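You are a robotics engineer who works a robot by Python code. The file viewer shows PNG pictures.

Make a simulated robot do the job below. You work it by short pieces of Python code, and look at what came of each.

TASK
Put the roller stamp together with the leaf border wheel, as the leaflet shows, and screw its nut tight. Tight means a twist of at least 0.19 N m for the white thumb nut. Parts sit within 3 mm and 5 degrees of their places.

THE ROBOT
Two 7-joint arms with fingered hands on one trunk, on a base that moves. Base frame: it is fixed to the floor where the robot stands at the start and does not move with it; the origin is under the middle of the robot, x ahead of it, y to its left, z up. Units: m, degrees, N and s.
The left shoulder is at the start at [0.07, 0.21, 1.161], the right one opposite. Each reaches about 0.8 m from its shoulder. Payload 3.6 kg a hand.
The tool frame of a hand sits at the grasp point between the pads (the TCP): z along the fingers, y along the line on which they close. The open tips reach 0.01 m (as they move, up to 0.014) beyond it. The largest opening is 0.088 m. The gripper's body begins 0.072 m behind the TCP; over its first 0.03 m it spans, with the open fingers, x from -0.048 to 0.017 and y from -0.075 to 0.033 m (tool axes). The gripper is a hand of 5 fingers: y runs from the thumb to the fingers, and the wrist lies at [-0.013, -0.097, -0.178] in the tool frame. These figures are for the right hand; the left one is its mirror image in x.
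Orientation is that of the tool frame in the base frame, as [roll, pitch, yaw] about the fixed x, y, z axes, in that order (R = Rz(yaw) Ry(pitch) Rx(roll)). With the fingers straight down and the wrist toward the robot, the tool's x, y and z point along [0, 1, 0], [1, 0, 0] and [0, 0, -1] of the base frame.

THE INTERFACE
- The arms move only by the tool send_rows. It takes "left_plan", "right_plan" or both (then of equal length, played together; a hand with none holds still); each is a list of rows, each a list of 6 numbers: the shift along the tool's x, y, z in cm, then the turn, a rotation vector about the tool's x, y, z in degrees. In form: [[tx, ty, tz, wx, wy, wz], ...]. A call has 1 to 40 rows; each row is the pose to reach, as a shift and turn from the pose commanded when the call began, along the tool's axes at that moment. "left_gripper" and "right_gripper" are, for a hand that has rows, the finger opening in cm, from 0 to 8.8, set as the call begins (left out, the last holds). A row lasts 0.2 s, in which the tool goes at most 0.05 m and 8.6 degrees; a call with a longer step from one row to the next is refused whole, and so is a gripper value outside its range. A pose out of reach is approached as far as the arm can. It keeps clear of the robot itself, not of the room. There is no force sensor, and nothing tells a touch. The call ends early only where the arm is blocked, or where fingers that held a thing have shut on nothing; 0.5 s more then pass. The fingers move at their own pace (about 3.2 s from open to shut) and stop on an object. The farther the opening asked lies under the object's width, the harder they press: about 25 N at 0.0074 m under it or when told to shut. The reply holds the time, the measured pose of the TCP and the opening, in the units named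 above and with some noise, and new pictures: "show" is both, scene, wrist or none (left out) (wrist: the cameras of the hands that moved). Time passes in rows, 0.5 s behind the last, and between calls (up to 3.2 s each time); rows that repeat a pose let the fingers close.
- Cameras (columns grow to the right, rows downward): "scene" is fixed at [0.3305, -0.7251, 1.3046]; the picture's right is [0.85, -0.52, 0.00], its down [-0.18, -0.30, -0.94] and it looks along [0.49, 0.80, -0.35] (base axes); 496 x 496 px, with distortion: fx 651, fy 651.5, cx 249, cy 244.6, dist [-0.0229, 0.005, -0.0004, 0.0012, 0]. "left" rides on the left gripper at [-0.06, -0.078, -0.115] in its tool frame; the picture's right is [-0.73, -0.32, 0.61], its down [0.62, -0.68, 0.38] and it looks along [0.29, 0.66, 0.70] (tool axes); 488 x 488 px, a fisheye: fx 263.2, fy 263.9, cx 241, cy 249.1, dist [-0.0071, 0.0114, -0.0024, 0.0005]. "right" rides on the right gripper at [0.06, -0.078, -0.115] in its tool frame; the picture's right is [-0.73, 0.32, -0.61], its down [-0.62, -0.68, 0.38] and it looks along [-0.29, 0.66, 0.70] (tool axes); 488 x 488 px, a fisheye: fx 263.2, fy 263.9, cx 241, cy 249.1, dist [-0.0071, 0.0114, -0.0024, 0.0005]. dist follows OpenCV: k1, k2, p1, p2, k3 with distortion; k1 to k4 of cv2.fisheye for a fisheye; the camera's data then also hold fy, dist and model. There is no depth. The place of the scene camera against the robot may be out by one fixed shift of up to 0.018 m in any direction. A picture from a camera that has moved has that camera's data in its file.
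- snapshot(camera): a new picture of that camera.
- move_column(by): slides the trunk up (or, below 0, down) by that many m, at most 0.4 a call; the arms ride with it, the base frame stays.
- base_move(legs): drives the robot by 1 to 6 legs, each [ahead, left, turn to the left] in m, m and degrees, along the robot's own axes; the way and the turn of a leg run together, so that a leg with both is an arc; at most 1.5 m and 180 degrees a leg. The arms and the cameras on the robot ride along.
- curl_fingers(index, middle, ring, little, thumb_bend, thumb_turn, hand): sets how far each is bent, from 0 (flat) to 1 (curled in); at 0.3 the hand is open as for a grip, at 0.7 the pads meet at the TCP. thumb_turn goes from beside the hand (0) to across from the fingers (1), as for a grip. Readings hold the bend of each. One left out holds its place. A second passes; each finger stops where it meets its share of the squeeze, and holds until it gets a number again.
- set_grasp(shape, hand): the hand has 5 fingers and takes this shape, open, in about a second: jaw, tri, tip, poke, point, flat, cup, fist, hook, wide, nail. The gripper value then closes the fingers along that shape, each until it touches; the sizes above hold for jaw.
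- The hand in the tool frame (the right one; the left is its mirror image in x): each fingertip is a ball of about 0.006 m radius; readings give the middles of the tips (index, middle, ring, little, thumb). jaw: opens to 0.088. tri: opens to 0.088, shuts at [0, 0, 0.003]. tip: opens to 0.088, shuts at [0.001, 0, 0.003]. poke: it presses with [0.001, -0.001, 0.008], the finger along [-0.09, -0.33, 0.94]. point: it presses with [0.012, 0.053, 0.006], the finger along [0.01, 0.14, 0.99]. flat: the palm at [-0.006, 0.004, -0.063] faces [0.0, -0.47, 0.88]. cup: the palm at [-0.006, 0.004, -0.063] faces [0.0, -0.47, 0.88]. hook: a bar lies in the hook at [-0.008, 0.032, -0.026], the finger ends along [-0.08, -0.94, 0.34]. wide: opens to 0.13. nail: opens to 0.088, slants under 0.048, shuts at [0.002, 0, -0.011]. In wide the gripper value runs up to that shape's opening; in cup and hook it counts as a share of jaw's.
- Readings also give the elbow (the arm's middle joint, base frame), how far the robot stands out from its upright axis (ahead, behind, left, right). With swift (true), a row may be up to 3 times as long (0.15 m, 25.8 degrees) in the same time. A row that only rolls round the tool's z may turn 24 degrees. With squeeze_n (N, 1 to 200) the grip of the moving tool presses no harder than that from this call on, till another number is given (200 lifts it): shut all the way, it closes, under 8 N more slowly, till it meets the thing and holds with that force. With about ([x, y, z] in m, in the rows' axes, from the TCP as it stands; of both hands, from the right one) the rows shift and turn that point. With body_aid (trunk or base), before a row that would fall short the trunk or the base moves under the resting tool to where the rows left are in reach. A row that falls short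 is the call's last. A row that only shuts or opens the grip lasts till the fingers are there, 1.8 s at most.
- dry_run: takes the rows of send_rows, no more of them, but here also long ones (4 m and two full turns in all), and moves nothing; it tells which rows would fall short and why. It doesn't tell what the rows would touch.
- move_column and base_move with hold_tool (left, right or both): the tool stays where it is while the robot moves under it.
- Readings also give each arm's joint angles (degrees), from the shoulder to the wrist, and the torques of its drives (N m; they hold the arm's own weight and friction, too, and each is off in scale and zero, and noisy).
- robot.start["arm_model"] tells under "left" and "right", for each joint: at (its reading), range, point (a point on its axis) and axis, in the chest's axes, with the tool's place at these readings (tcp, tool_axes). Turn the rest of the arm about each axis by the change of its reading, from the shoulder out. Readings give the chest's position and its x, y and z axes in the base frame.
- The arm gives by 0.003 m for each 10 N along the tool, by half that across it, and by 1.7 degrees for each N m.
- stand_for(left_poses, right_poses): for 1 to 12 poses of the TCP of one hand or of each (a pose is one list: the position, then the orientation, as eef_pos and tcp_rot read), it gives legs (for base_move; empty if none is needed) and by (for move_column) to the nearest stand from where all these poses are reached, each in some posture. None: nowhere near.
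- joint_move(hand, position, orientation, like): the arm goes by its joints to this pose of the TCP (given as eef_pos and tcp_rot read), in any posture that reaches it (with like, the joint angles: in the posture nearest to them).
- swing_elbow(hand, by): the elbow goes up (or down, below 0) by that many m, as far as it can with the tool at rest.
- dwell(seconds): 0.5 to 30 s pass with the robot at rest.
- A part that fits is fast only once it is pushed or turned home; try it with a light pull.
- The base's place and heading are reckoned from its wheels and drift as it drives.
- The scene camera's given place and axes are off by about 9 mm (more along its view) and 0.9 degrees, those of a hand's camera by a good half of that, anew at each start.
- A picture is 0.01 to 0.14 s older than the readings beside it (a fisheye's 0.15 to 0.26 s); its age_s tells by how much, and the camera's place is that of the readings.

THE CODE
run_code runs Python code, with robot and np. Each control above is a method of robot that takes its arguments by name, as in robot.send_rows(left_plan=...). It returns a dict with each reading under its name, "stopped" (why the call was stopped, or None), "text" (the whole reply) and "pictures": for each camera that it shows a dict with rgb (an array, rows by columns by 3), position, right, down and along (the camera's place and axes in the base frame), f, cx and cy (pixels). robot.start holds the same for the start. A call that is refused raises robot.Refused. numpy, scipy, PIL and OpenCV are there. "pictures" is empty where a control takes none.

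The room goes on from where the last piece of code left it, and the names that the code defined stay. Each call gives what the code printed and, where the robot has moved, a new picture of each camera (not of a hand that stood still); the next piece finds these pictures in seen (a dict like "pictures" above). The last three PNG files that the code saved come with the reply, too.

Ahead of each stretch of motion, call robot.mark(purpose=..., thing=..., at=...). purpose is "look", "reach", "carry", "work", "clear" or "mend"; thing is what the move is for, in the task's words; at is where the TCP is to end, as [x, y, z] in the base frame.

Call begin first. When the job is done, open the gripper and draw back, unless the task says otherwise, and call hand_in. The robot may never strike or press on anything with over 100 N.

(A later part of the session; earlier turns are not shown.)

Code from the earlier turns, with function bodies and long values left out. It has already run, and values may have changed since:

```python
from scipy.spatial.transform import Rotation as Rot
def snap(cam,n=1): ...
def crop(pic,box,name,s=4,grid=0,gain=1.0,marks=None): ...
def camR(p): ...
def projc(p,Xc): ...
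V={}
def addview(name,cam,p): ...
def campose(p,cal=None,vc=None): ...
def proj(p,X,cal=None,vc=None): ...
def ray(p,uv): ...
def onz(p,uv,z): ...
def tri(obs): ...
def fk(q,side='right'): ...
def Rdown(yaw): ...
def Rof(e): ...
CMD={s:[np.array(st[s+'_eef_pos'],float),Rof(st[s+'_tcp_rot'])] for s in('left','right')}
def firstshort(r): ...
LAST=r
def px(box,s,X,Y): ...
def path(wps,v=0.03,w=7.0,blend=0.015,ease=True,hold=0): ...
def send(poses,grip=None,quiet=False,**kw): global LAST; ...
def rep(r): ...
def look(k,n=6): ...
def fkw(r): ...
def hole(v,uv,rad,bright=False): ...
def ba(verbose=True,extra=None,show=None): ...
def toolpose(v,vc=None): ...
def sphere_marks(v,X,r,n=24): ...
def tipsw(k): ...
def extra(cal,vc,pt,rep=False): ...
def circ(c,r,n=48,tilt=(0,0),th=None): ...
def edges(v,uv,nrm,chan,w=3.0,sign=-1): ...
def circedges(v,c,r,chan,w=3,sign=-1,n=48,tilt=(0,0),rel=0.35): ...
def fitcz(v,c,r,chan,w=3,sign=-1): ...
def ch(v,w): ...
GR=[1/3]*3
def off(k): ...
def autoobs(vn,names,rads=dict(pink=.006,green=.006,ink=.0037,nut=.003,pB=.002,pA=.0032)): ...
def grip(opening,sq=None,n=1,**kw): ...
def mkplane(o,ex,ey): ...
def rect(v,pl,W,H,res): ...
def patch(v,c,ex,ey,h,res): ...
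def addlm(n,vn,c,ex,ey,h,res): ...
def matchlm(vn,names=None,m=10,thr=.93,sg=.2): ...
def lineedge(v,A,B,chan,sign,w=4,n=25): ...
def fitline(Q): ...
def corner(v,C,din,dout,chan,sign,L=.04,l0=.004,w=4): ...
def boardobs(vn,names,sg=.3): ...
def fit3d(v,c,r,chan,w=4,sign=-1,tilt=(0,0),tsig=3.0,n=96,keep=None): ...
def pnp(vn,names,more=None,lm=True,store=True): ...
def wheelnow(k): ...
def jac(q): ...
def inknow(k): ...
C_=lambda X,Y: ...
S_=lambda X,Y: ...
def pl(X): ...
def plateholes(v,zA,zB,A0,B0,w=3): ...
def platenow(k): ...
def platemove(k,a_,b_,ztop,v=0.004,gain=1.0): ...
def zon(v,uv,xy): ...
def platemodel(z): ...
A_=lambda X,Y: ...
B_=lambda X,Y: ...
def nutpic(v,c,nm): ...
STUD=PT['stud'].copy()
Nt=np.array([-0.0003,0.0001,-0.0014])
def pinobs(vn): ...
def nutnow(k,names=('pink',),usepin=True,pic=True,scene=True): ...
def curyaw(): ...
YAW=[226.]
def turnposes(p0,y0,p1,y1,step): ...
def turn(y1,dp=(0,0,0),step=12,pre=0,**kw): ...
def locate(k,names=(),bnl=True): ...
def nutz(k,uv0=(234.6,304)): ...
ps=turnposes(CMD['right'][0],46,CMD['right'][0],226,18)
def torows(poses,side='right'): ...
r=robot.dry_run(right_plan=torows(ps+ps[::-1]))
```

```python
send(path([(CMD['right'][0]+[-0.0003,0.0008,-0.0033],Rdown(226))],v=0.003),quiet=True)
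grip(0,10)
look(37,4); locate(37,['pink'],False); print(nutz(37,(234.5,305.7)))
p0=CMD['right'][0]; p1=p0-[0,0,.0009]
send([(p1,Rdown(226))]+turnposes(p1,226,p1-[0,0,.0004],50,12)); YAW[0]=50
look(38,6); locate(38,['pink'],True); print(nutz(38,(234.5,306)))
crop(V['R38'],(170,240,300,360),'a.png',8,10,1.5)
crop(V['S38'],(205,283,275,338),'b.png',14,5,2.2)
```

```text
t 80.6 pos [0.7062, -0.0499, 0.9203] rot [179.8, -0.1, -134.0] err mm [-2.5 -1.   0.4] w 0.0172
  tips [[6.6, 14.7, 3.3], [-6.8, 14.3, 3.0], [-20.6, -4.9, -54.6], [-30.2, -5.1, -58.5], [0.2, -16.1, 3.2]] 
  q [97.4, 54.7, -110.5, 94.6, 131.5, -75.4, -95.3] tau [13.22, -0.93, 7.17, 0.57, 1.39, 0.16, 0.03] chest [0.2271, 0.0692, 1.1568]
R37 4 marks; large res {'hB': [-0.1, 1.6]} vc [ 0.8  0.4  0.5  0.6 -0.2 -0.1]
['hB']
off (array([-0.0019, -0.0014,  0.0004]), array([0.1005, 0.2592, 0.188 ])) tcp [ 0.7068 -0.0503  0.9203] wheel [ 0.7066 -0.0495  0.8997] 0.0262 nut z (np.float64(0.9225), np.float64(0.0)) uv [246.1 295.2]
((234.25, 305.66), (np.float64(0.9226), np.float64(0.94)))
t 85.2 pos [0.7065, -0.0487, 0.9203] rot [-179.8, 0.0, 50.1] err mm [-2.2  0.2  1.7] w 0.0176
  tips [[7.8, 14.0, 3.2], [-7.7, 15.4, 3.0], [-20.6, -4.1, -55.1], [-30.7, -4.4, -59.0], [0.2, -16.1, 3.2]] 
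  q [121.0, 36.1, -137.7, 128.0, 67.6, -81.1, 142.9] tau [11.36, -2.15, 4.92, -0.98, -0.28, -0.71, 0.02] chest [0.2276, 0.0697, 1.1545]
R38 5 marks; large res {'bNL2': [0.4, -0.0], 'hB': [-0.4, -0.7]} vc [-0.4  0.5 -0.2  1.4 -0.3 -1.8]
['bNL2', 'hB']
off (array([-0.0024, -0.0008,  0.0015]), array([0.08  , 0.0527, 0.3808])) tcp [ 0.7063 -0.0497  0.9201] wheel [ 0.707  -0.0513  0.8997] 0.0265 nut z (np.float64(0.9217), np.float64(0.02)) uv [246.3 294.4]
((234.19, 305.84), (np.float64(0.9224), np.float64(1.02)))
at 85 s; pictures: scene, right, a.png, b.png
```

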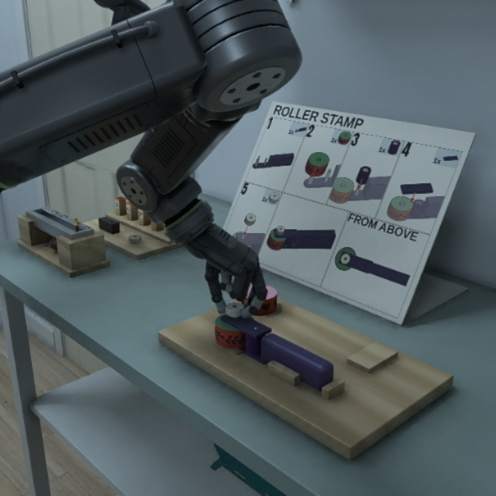

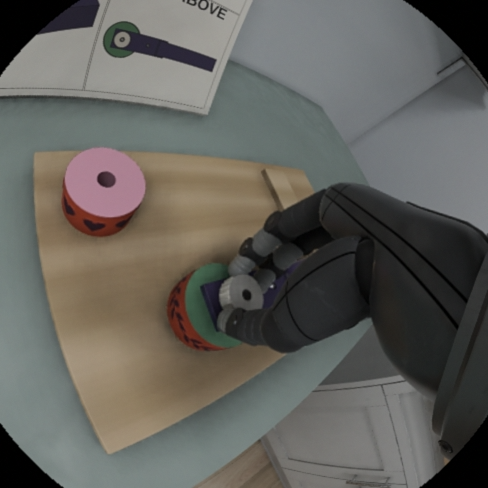

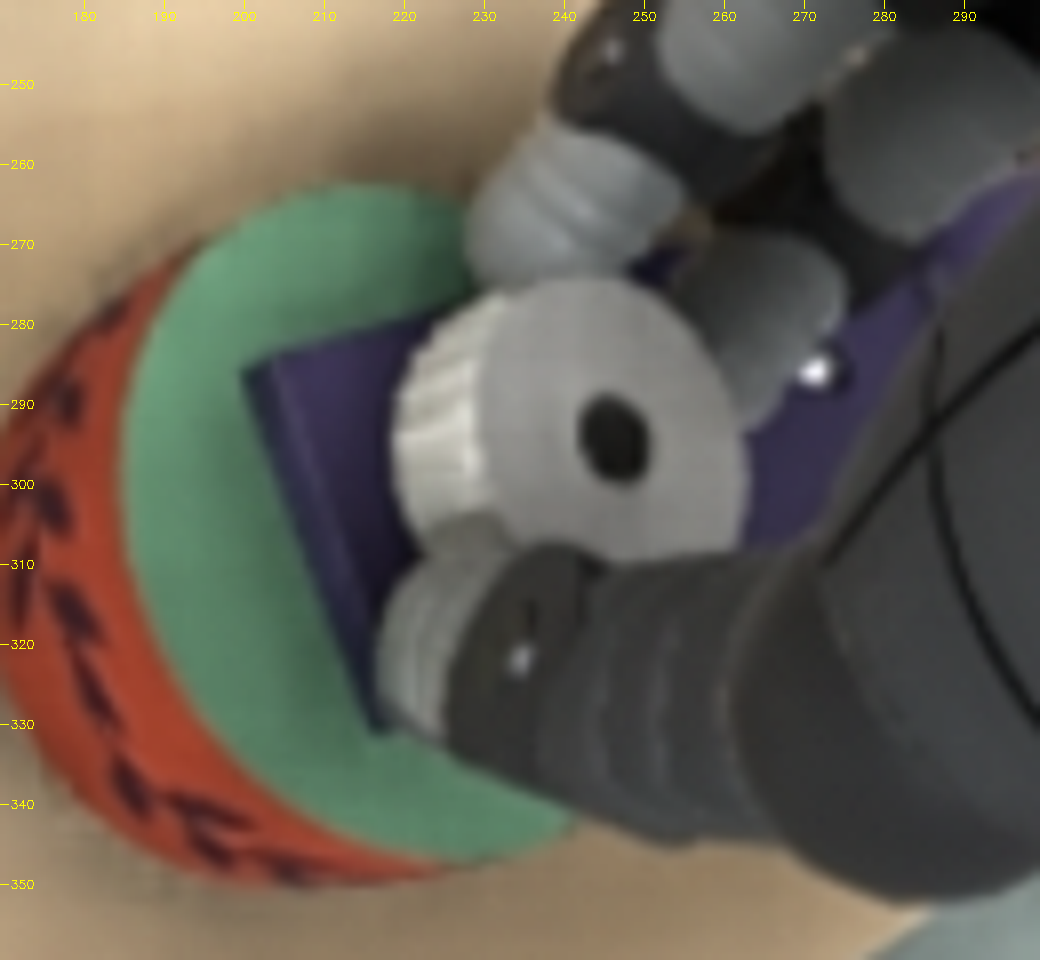

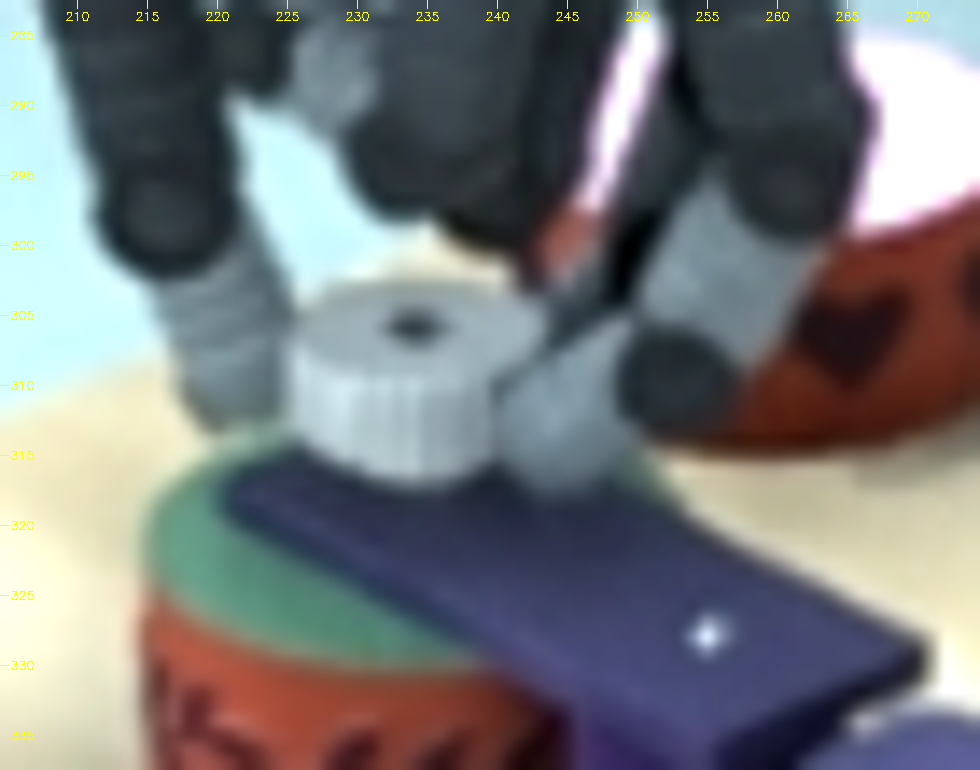

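```python
K=[39]; HIST=[]; XY=CMD['right'][0][:2].copy(); print(XY)
def back(znut,Y=226):
    p=np.r_[XY,znut-0.0028]
    turn(Y,p-CMD['right'][0],step=18,pre=4,grip=3.6,quiet=True)
    k=K[0]; K[0]+=1; look(k,8); uv,(z,e)=nutz(k,(234.3,305.7+(0.9226-znut)*700))
    v=V['R%d'%k]; t,R=toolpose(v); c=fitcz(v,t+R@Nt,.003,ch(v,GR),5,1)
    print(k,'open: scene',uv,z,e,'hand uv',proj(v,c[0])[0].round(1),'tau',LAST['right_joint torques'],'q',LAST['right_joint angles'])
    return z,e
def stroke(sq=10,Y=50,push=.0009,dz=.0004,step=13):
    r=grip(0,sq,quiet=True); w=r['right_width']
    if not 0.014<w<0.022: print('width',w); return None
    p0=CMD['right'][0]; p1=p0-[0,0,push]
    r=send([(p1,Rdown(YAW[0]))]+turnposes(p1,YAW[0],p1-[0,0,dz],Y,step)); YAW[0]=Y
    k=K[0]; K[0]+=1; look(k,6); print(k,'end',nutz(k,(234.3,306.5)))
    return r
z,e=back(0.9222)
if e<2: r=stroke()
crop(V['R40'],(170,240,300,360),'a.png',8,10,1.5)
crop(V['S39'],(205,283,275,338),'b.png',14,5,2.2)
```

```text
[ 0.7087 -0.0489]
39 open: scene (234.22, 306.29) 0.9217 0.99 hand uv [242.9 295.7] tau [12.4, -0.22, 6.32, -0.15, 0.71, 0.04, -0.03] q [97.1, 54.8, -109.9, 94.7, 131.4, -75.6, -94.9]
t 96.5 pos [0.7048, -0.0495, 0.9209] rot [-179.8, 0.0, 50.2] err mm [-3.9 -0.6  2.8] w 0.0164
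  tips [[6.9, 15.8, 2.9], [-6.8, 14.7, 3.9], [-20.8, -3.4, -54.5], [-31.3, -4.2, -58.5], [-0.5, -16.1, 2.6]] 
  q [120.7, 36.4, -137.4, 128.0, 67.3, -81.5, 142.7] tau [11.04, -2.22, 5.1, -1.09, -0.35, -0.53, 0.03] chest [0.2272, 0.0689, 1.1562]
40 end ((234.28, 306.2), (np.float64(0.9218), np.float64(0.91)))
at 96 s; pictures: scene, a.png, b.png
```

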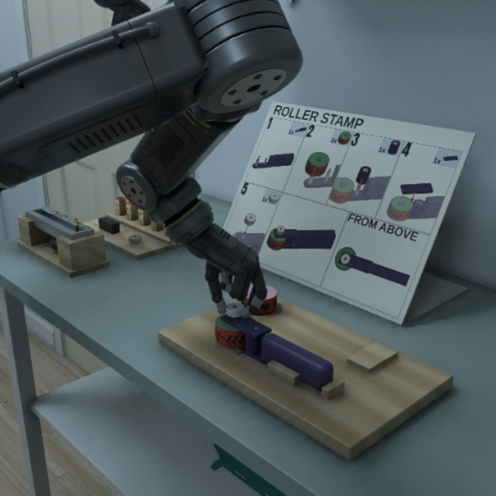

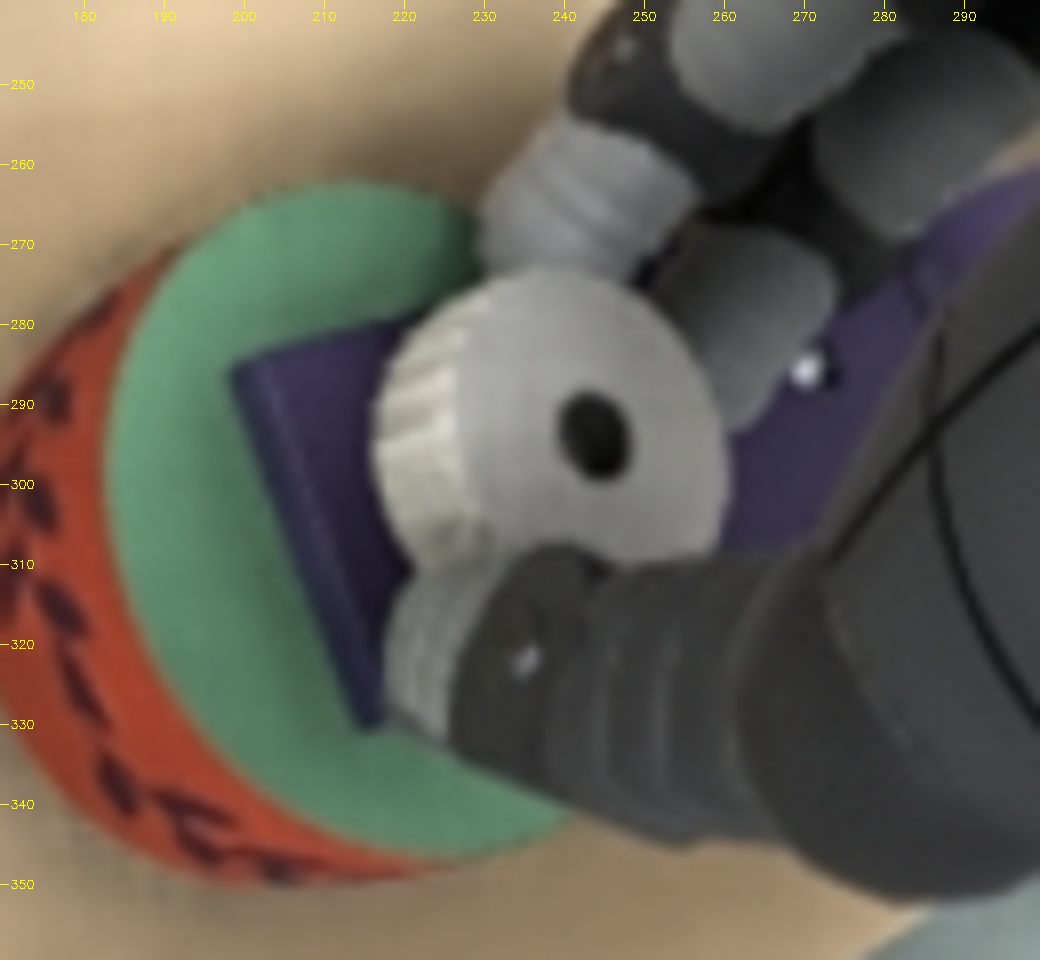

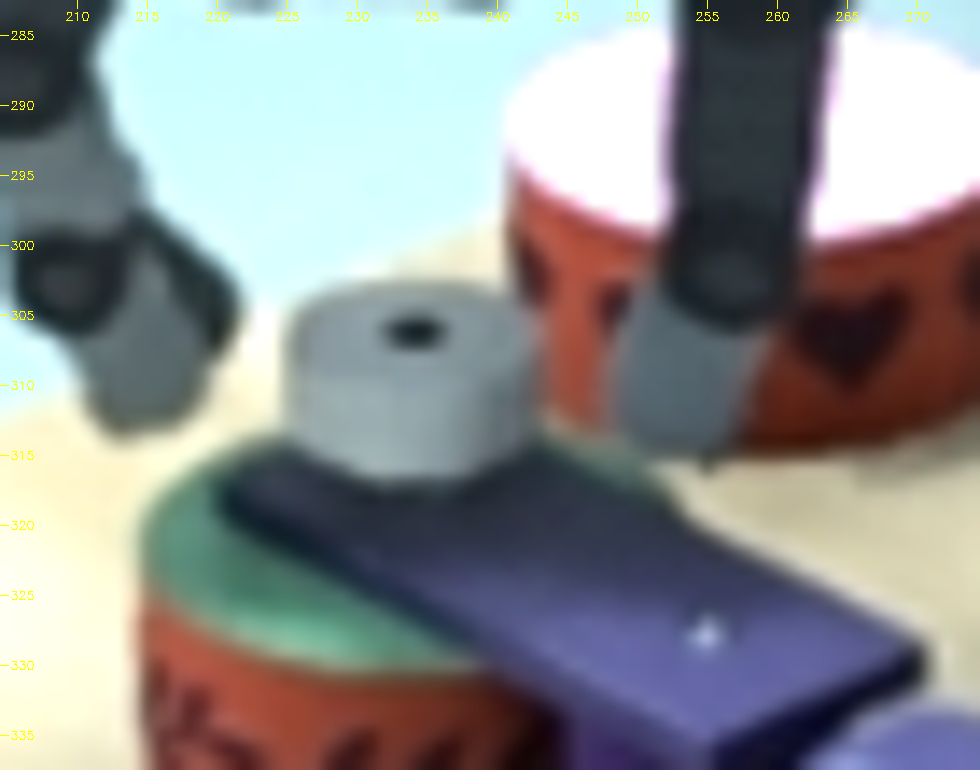

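```python
zn=0.9212
for i in range(2):
    z,e=back(zn)
    if e>2: break
    r=stroke(push=.0004,Y=52)
    zn=z-0.0005
    if r is None or r['stopped'] or abs(r['right_joint torques'][6]-.025)>.07 or zn<0.9199: break
crop(V['R%d'%(K[0]-1)],(170,240,300,360),'a.png',8,10,1.5)
crop(V['S%d'%(K[0]-1)],(205,283,275,338),'b.png',14,5,2.2)
```

```text
41 open: scene (234.67, 306.23) 0.9218 0.4 hand uv [242.7 297.1] tau [12.06, -1.0, 6.37, -0.32, 0.64, -0.15, -0.02] q [96.0, 54.6, -108.9, 94.4, 130.9, -75.6, -94.9]
t 107.6 pos [0.7058, -0.0496, 0.9193] rot [-179.8, -0.3, 52.1] err mm [-2.9 -0.7  1.7] w 0.0172
  tips [[7.1, 14.7, 3.9], [-7.9, 14.4, 3.1], [-21.0, -4.7, -54.6], [-30.9, -4.4, -58.6], [-0.3, -17.5, 2.2]] 
  q [120.6, 36.8, -137.9, 128.6, 65.4, -80.5, 141.8] tau [10.93, -2.77, 5.06, -0.34, -0.15, 0.53, 0.04] chest [0.2273, 0.07, 1.1569]
42 end ((233.62, 306.68), (np.float64(0.9212), np.float64(1.78)))
43 open: scene (233.96, 306.82) 0.9209 1.34 hand uv [242.5 296.1] tau [11.53, -1.45, 6.41, -0.54, 0.73, -0.14, -0.03] q [99.2, 54.3, -112.8, 94.6, 133.1, -74.6, -95.9]
t 118.4 pos [0.7055, -0.0497, 0.9191] rot [-179.9, -0.3, 52.2] err mm [-3.2 -0.8  1.4] w 0.0188
  tips [[6.6, 14.8, 3.3], [-6.4, 13.2, 5.0], [-21.0, -4.6, -54.0], [-30.2, -3.9, -59.6], [-0.4, -17.1, 2.1]] 
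  q [119.9, 37.5, -136.9, 128.6, 65.2, -81.5, 141.3] tau [10.59, -2.5, 5.41, -0.65, -0.49, 0.21, 0.06] chest [0.2277, 0.0694, 1.1574]
44 end ((233.77, 307.15), (np.float64(0.9205), np.float64(1.59)))
at 118 s; pictures: scene, a.png, b.png
```

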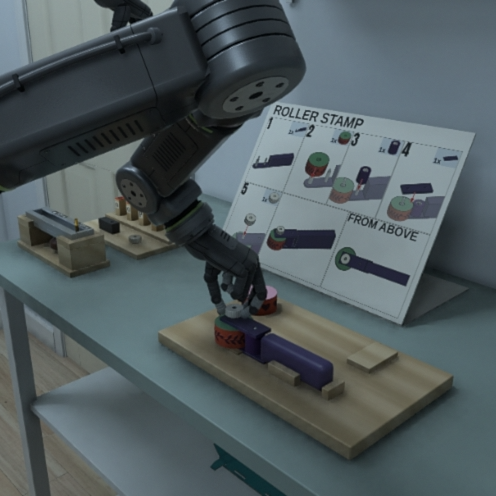

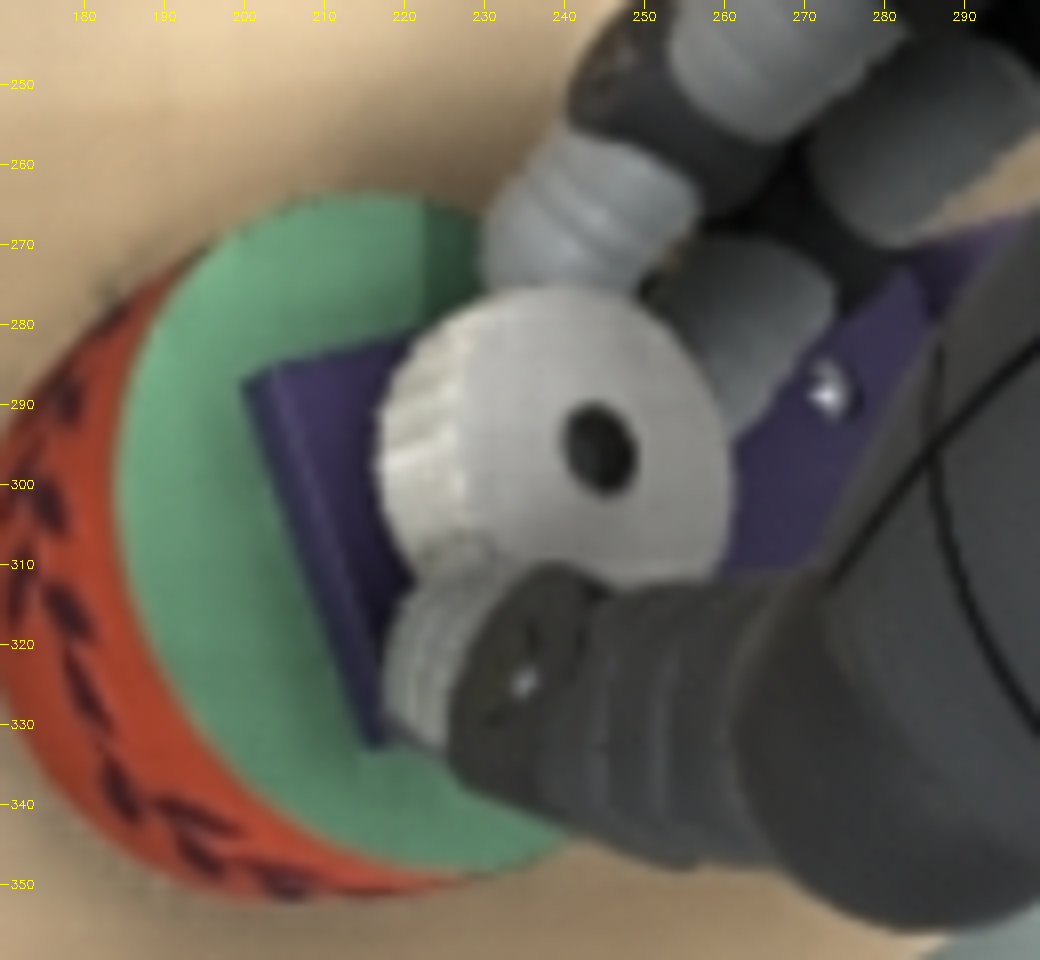

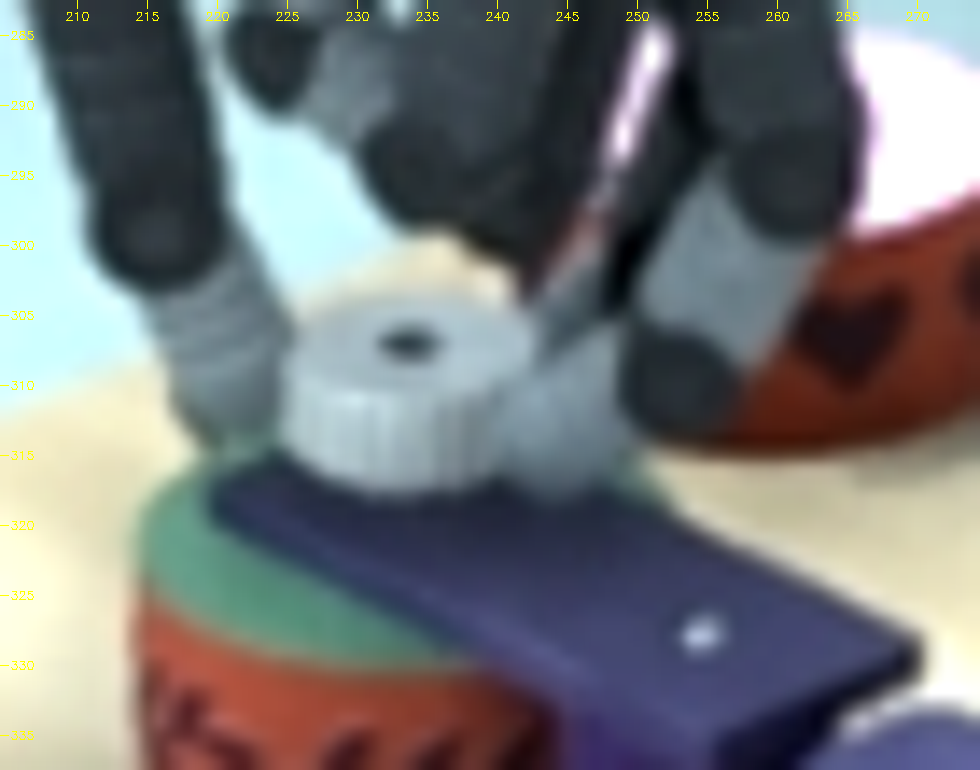

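```python
zn=0.9204
for i in range(2):
    z,e=back(zn)
    if e>2.2: break
    r=stroke(push=.0003,dz=.0003,Y=54,sq=10 if i==0 else 12)
    zn=z-0.0005
    if r is None or r['stopped'] or abs(r['right_joint torques'][6]-.03)>.07: break
crop(V['R%d'%(K[0]-1)],(170,240,300,360),'a.png',8,10,1.5)
crop(V['S%d'%(K[0]-1)],(205,283,275,338),'b.png',14,5,2.2)
```

```text
45 open: scene (234.08, 307.16) 0.9204 1.18 hand uv [243.6 295.7] tau [12.49, -1.42, 5.82, -0.55, 0.6, -0.17, -0.02] q [98.9, 54.1, -112.9, 94.5, 132.8, -74.5, -96.2]
t 129.2 pos [0.7059, -0.0499, 0.9189] rot [-179.8, -0.2, 54.0] err mm [-2.8 -1.   1.9] w 0.0192
  tips [[7.0, 15.1, 3.2], [-8.5, 14.7, 3.0], [-20.5, -3.9, -55.2], [-31.2, -5.4, -58.8], [0.9, -15.3, 1.6]] 
  q [119.6, 38.7, -136.6, 129.3, 63.7, -81.3, 139.5] tau [10.89, -2.23, 5.42, -0.83, -0.57, -0.26, 0.06] chest [0.2278, 0.0696, 1.1569]
46 end ((233.54, 307.5), (np.float64(0.92), np.float64(1.9)))
47 open: scene (234.0, 307.44) 0.92 1.29 hand uv [242.7 295. ] tau [12.02, -1.36, 6.33, -0.4, 0.61, -0.14, 0.01] q [97.8, 54.5, -111.2, 94.4, 132.1, -74.9, -95.5]
t 139.8 pos [0.7066, -0.0488, 0.918] rot [-179.7, -0.2, 54.3] err mm [-2.1  0.1  1.5] w 0.0174
  tips [[6.5, 13.9, 4.7], [-8.9, 14.4, 2.9], [-20.3, -3.7, -54.8], [-31.0, -4.6, -58.6], [0.5, -16.3, 2.1]] 
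  q [120.0, 38.1, -137.2, 129.0, 64.0, -80.6, 139.6] tau [11.66, -2.9, 5.48, -0.71, -0.48, 0.07, 0.03] chest [0.2266, 0.068, 1.156]
48 end ((233.99, 307.36), (np.float64(0.9202), np.float64(1.31)))
at 140 s; pictures: scene, a.png, b.png
```

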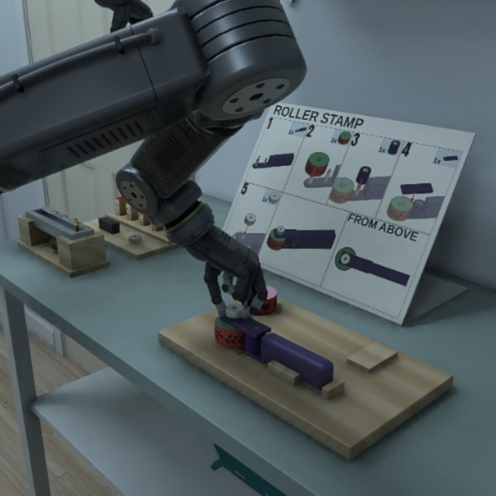

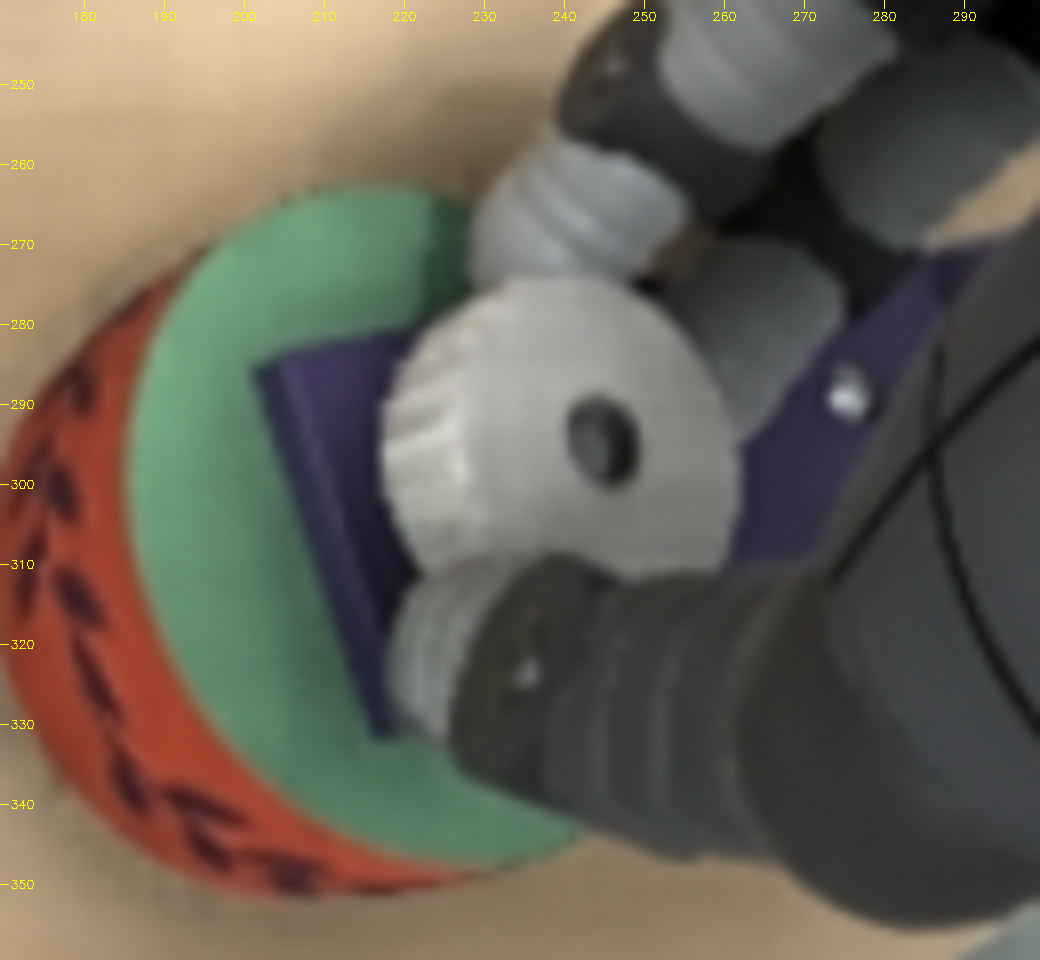

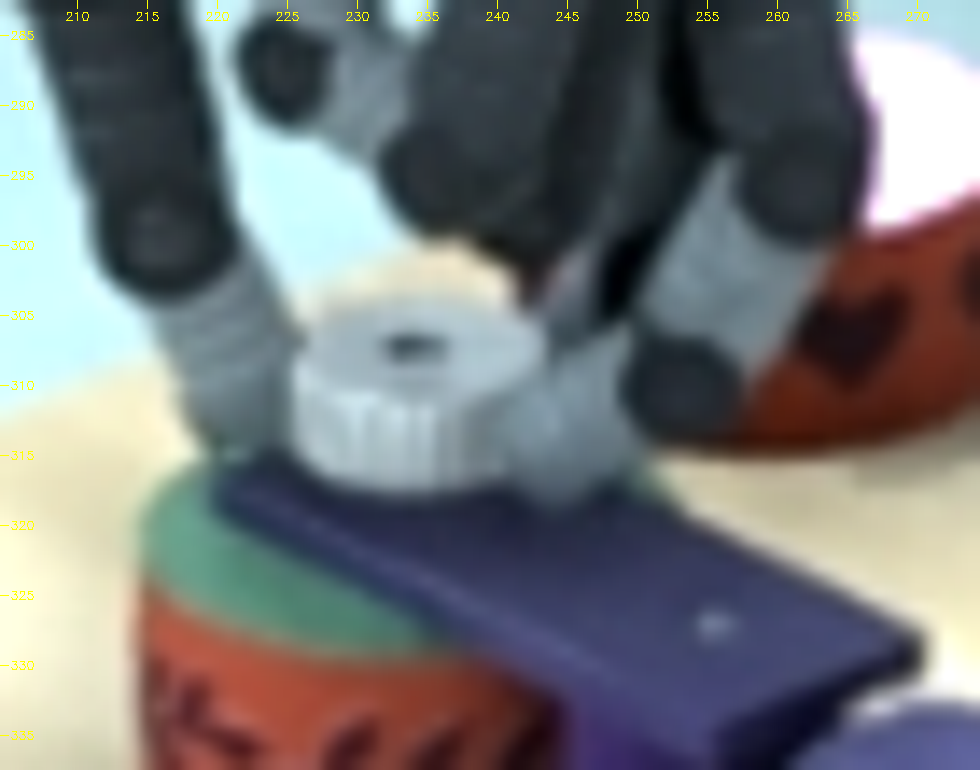

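```python
z,e=back(0.9195)
if e<2.2:
    r=stroke(push=.0004,dz=.0002,Y=140,sq=14)
    if r is not None and not r['stopped'] and abs(r['right_joint torques'][6]+.0)<.07:
        r=turn(56,(0,0,-.0002),step=13); k=K[0]; K[0]+=1; look(k,6); print(nutz(k,(234,307.7)))
crop(V['R%d'%(K[0]-1)],(170,240,300,360),'a.png',8,10,1.2)
crop(V['S%d'%(K[0]-1)],(205,283,275,338),'b.png',14,5,2.2)
```

```text
49 open: scene (234.16, 307.49) 0.92 1.08 hand uv [244.6 297.2] tau [11.55, -1.4, 6.28, -0.42, 0.62, -0.14, -0.02] q [98.8, 54.4, -112.6, 94.7, 132.7, -74.4, -95.8]
t 149.6 pos [0.7056, -0.0495, 0.917] rot [-180.0, -0.2, 140.3] err mm [-3.1 -0.6  0.9] w 0.017
  tips [[6.6, 12.3, 3.9], [-7.4, 14.6, 2.5], [-20.6, -4.8, -54.3], [-31.1, -4.5, -59.3], [-0.1, -18.4, 3.5]] 
  q [108.8, 72.0, -123.3, 126.8, 70.7, -39.2, 24.0] tau [7.7, -1.74, 5.61, 0.27, -0.17, 0.44, -0.01] chest [0.2264, 0.0699, 1.1553]
50 end ((232.24, 309.29), (np.float64(0.9174), np.float64(3.63)))
t 152.1 pos [0.7055, -0.0499, 0.9169] rot [-180.0, 0.1, 55.8] err mm [-3.2 -1.   1. ] w 0.0179
  tips [[6.6, 12.3, 3.9], [-7.4, 14.6, 2.5], [-20.6, -4.8, -54.3], [-31.1, -4.5, -59.3], [0.3, -18.0, 2.4]] 
  q [119.0, 39.3, -136.1, 129.6, 62.4, -81.5, 138.0] tau [9.77, -2.63, 4.45, 0.4, -0.04, -0.06, 0.01] chest [0.2274, 0.0695, 1.1565]
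((232.58, 308.04), (np.float64(0.9192), np.float64(3.17)))
at 152 s; pictures: scene, a.png, b.png
```

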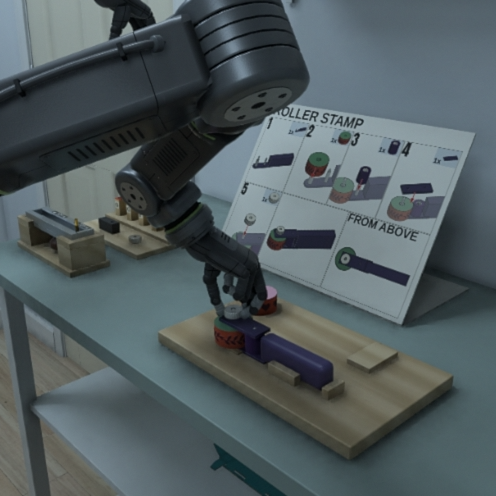

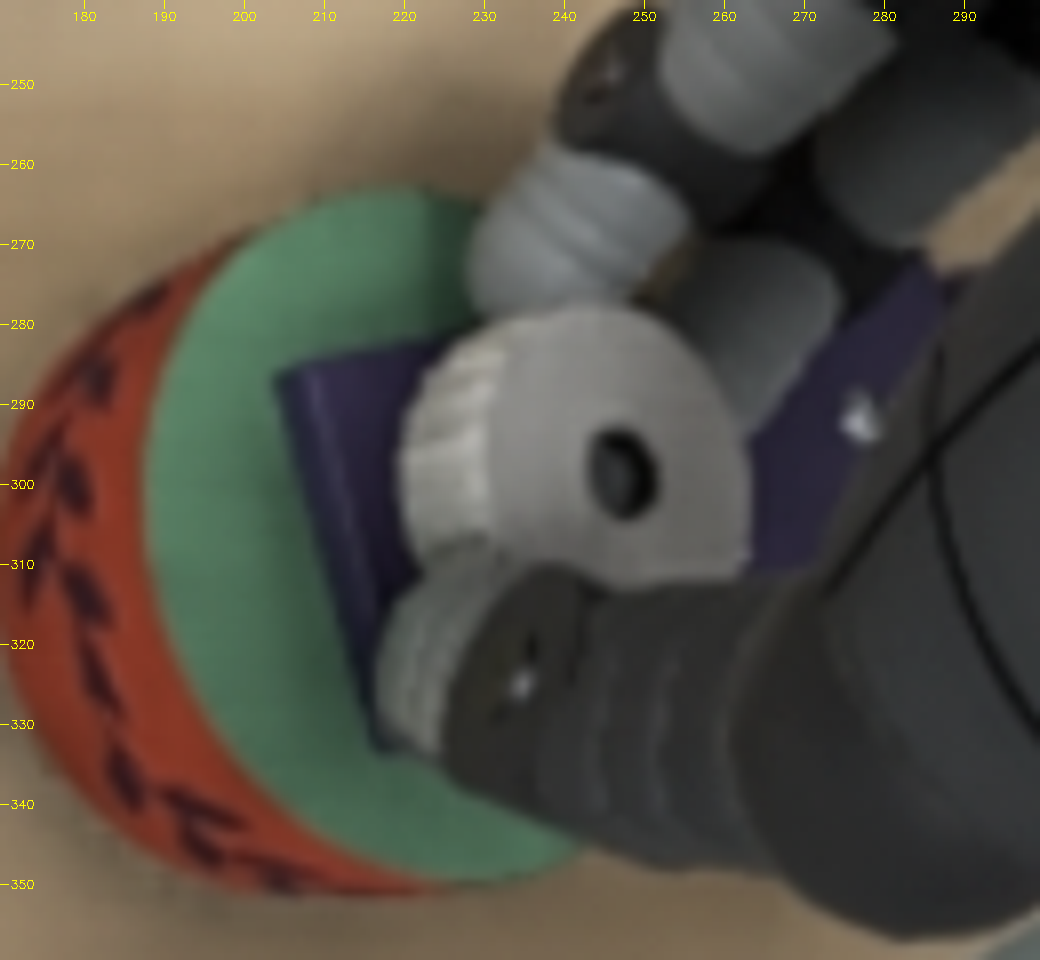

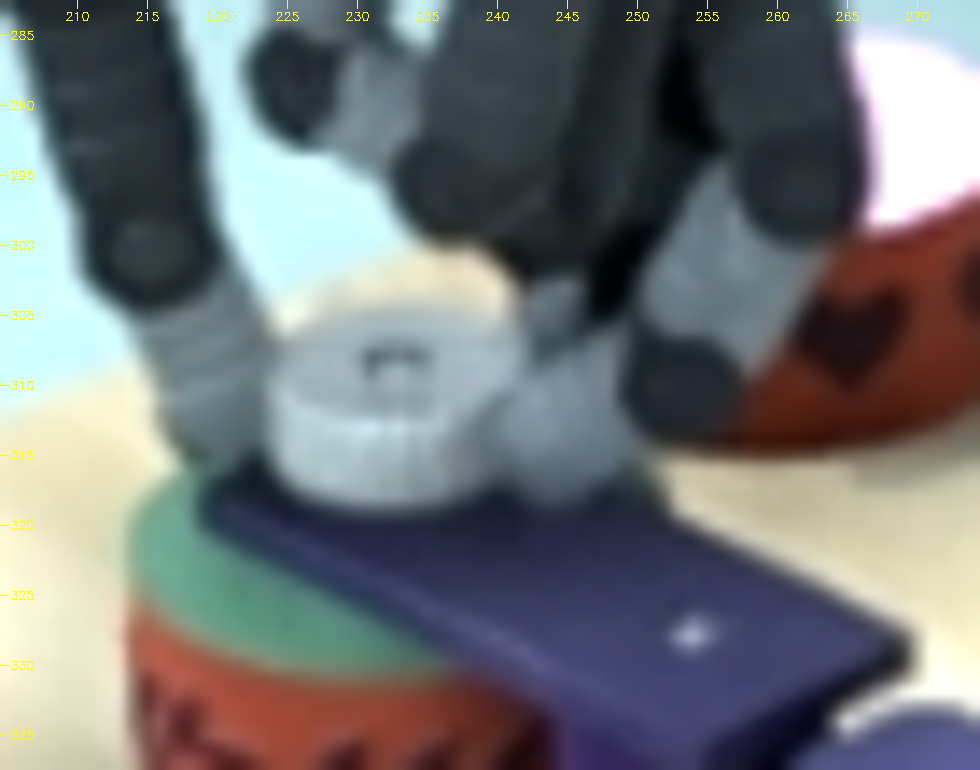

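```python
def topedge(k):
    s=V['S%d'%k]; g=ch(s,GR)
    e,_=edges(s,np.array([[x,304.] for x in np.arange(231,237.1,.5)]),np.tile([0,-1.],(13,1)),g,4,1)
    e2,_=edges(s,np.array([[x,317.5] for x in np.arange(232,236.1,.5)]),np.tile([0,1.],(9,1)),g,3,-1)
    return e[:,1].mean().round(2),e2[:,1].mean().round(2)
EY=[0.0]
def cpos(y,z): return np.r_[XY,z]+Rdown(y)@[0,EY[0],0]
def arc(y0,z0,y1,z1,step):
    n=int(np.ceil(abs(y1-y0)/step*1.25)); u=np.arange(1,n+1)/n; u=0.5*u+0.5*(3*u**2-2*u**3)
    return [(cpos(y0+(y1-y0)*x,z0+(z1-z0)*x),Rdown(y0+(y1-y0)*x)) for x in u]
def shot(n=6):
    k=K[0]; K[0]+=1; look(k,n); return k
def back2(z,Y=226):
    send([tuple(CMD['right'])]*4+arc(YAW[0],CMD['right'][0][2],Y,z,18),grip=3.6); YAW[0]=Y; return shot(8)
def turn2(Y,dz=0,step=13,**kw):
    z=CMD['right'][0][2]; r=send(arc(YAW[0],z,Y,z-dz,step),**kw); YAW[0]=Y; return r
EY[0]=0.0009
k=back2(0.9162)
print([(j,topedge(j)) for j in (36,39,41,43,45,47,49,k)])
crop(V['S%d'%k],(205,283,275,338),'c.png',14,5,2.2)
r=grip(0,14)
if 0.014<r['right_width']<0.022:
    r=turn2(140,.0005); k=shot()
    if not r['stopped'] and abs(r['right_joint torques'][6]+.01)<.07:
        r=turn2(58,.0002); k=shot()
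crop(V['R%d'%k],(170,240,300,360),'a.png',8,10,1.2)
crop(V['S%d'%k],(205,283,275,338),'b.png',14,5,2.2)
```

```text
t 156.8 pos [0.704, -0.0504, 0.9172] rot [179.6, 0.0, -133.7] err mm [-4.1 -2.1  1. ] w 0.0357
  tips [[8.0, 24.4, 3.1], [-7.5, 24.5, 2.8], [-21.3, -6.6, -45.9], [-31.0, -6.9, -51.9], [-0.1, -24.6, 1.3]] 
  q [96.6, 54.6, -110.0, 94.5, 131.3, -75.4, -95.5] tau [11.82, -1.18, 6.25, -0.42, 0.59, -0.17, -0.01] chest [0.2274, 0.0695, 1.156]
[(36, (np.float64(303.62), np.float64(316.54))), (39, (np.float64(303.78), np.float64(316.66))), (41, (np.float64(304.02), np.float64(316.7))), (43, (np.float64(304.98), np.float64(317.66))), (45, (np.float64(304.94), np.float64(317.69))), (47, (np.float64(305.63), np.float64(318.08))), (49, (np.float64(305.39), np.float64(318.43))), (52, (np.float64(306.07), np.float64(318.5)))]
t 158.4 pos [0.7044, -0.0502, 0.9173] rot [179.7, -0.1, -133.8] err mm [-3.7 -1.9  1.1] w 0.0182
  tips [[7.1, 14.4, 2.9], [-8.4, 13.5, 2.9], [-21.1, -5.7, -51.0], [-30.0, -7.1, -55.4], [-0.2, -17.1, 1.3]] 
  q [96.6, 54.6, -110.0, 94.5, 131.2, -75.3, -95.4] tau [12.21, -0.44, 6.36, 0.04, 0.87, -0.08, 0.01] chest [0.2275, 0.0694, 1.156]
t 161.0 pos [0.7061, -0.0485, 0.9169] rot [179.8, -0.3, 139.9] err mm [-3.2 -0.3  1.2] w 0.0171
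  tips [[7.1, 13.4, 2.6], [-8.4, 13.5, 2.9], [-20.7, -3.9, -55.5], [-31.1, -5.2, -58.5], [-1.2, -16.1, 1.9]] 
  q [109.6, 71.8, -124.5, 126.8, 69.9, -38.6, 25.0] tau [8.35, -3.27, 6.66, 0.61, -0.22, 0.73, 0.04] chest [0.2262, 0.0693, 1.1554]
t 163.1 pos [0.7078, -0.05, 0.9161] rot [-179.9, 0.2, 57.9] err mm [-1.7 -0.6  0.6] w 0.0179
  tips [[6.7, 14.0, 2.4], [-8.4, 13.5, 2.9], [-20.7, -3.9, -55.5], [-31.1, -5.2, -58.5], [-1.2, -16.1, 1.9]] 
  q [118.0, 41.0, -135.3, 130.0, 60.5, -81.6, 135.7] tau [11.45, -1.99, 4.57, -0.81, -0.24, -0.88, 0.01] chest [0.2286, 0.0699, 1.1563]
at 163 s; pictures: scene, c.png, a.png, b.png
```

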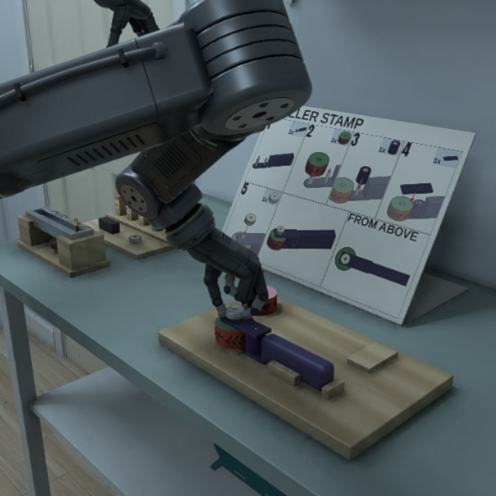

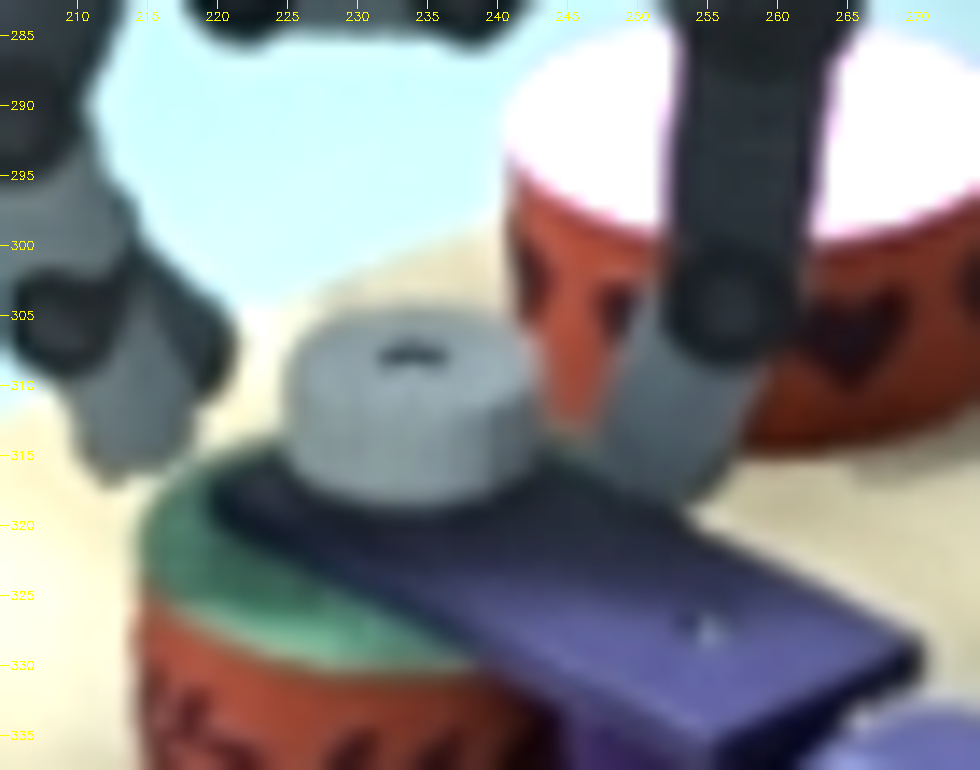

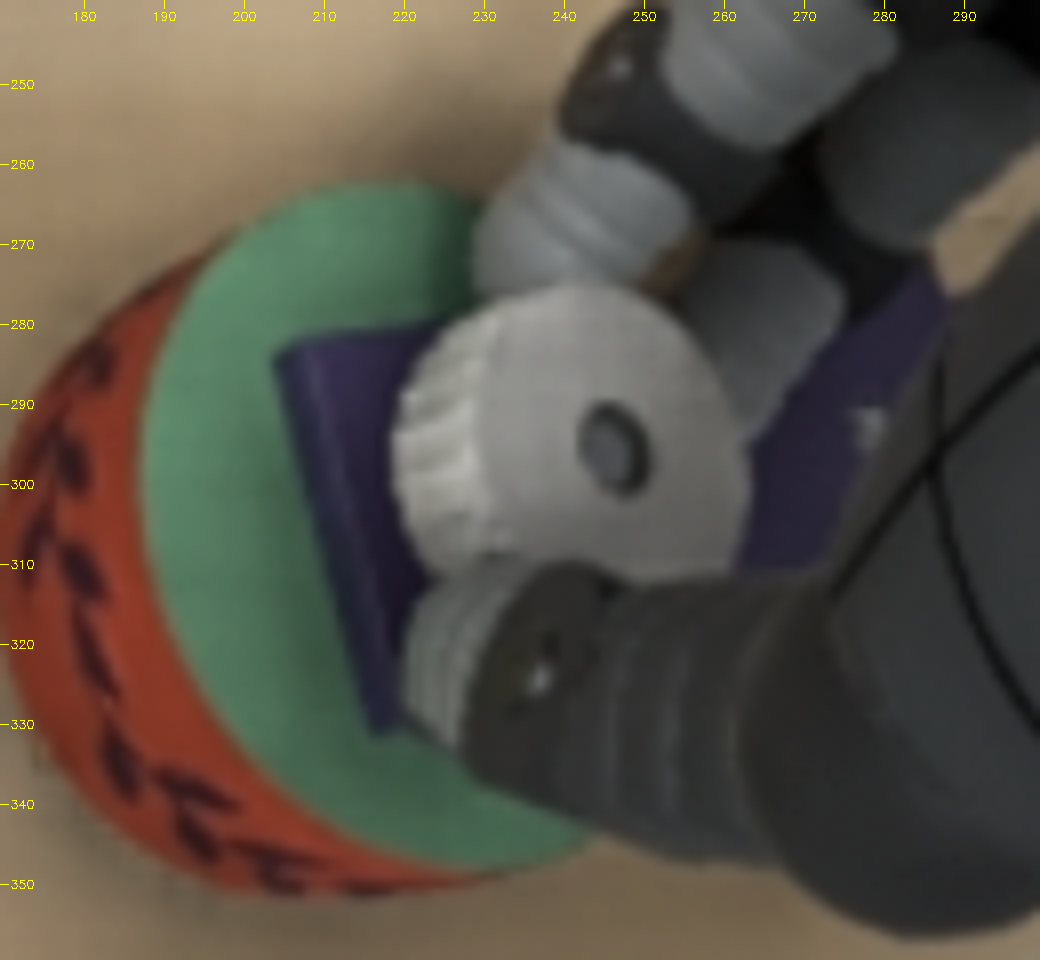

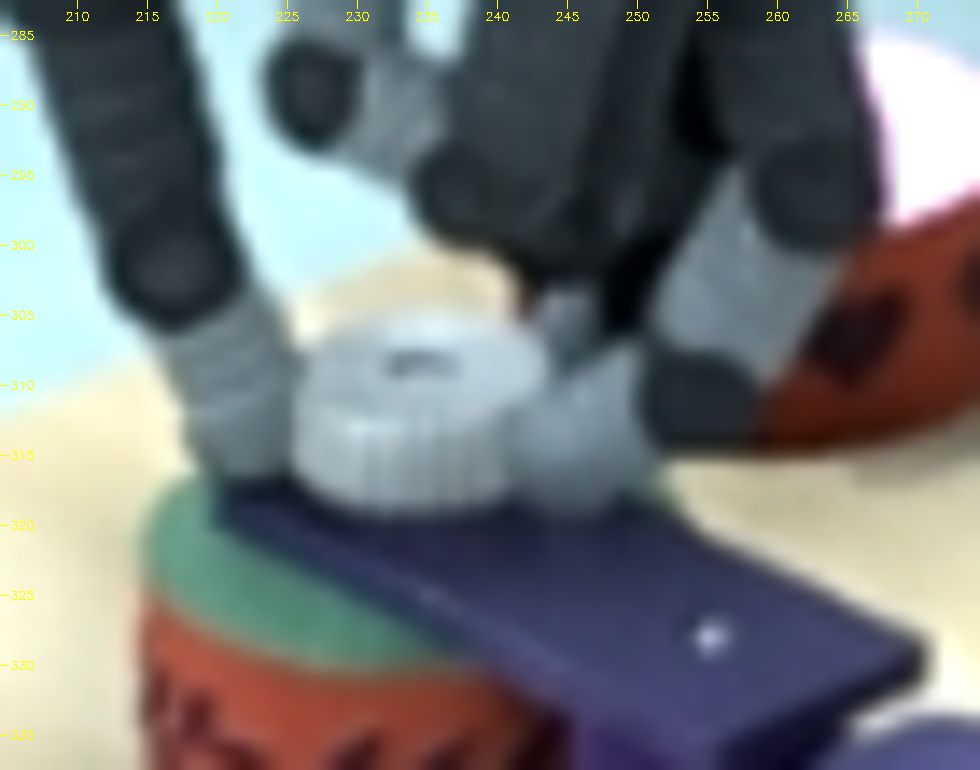

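```python
EY[0]=0.0007
k=back2(0.9158)
print([(j,topedge(j)) for j in (49,52,k)])
crop(V['R%d'%k],(170,240,300,360),'c.png',8,10,1.6)
r=grip(0,14)
if 0.014<r['right_width']<0.022:
    r=turn2(140,.0004); k=shot()
    if not r['stopped'] and abs(r['right_joint torques'][6]-.01)<.07:
        r=turn2(58,.0001); k=shot()
crop(V['R%d'%k],(170,240,300,360),'a.png',8,10,1.2)
crop(V['S%d'%k],(205,283,275,338),'b.png',14,5,2.2)
```

```text
t 167.8 pos [0.7066, -0.0489, 0.9169] rot [-180.0, 0.1, -133.9] err mm [-1.6 -0.5  1.1] w 0.035
  tips [[7.6, 24.2, 2.5], [-6.9, 24.0, 2.9], [-21.4, -6.0, -46.1], [-30.7, -6.7, -51.9], [-5.1, -25.4, 2.6]] 
  q [97.8, 54.4, -111.8, 94.7, 131.8, -74.3, -95.8] tau [11.78, -1.18, 6.28, -0.36, 0.6, -0.12, -0.01] chest [0.2286, 0.0695, 1.1566]
[(49, (np.float64(305.39), np.float64(318.43))), (52, (np.float64(306.07), np.float64(318.5))), (55, (np.float64(305.96), np.float64(319.13)))]
t 169.9 pos [0.7045, -0.0503, 0.9153] rot [-180.0, -0.2, -134.0] err mm [-3.7 -1.9 -0.5] w 0.0
  tips [[8.0, 3.5, 2.7], [-6.7, -0.1, 3.5], [-21.1, -6.0, -48.7], [-30.1, -7.0, -53.0], [1.1, -3.2, 2.3]] 
  q [97.7, 54.3, -111.8, 94.7, 131.7, -74.4, -95.6] tau [11.92, -0.8, 6.0, -0.2, 0.71, -0.05, 0.0] chest [0.2286, 0.0695, 1.1566]
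at 170 s; pictures: scene, right, c.png, a.png, b.png
```

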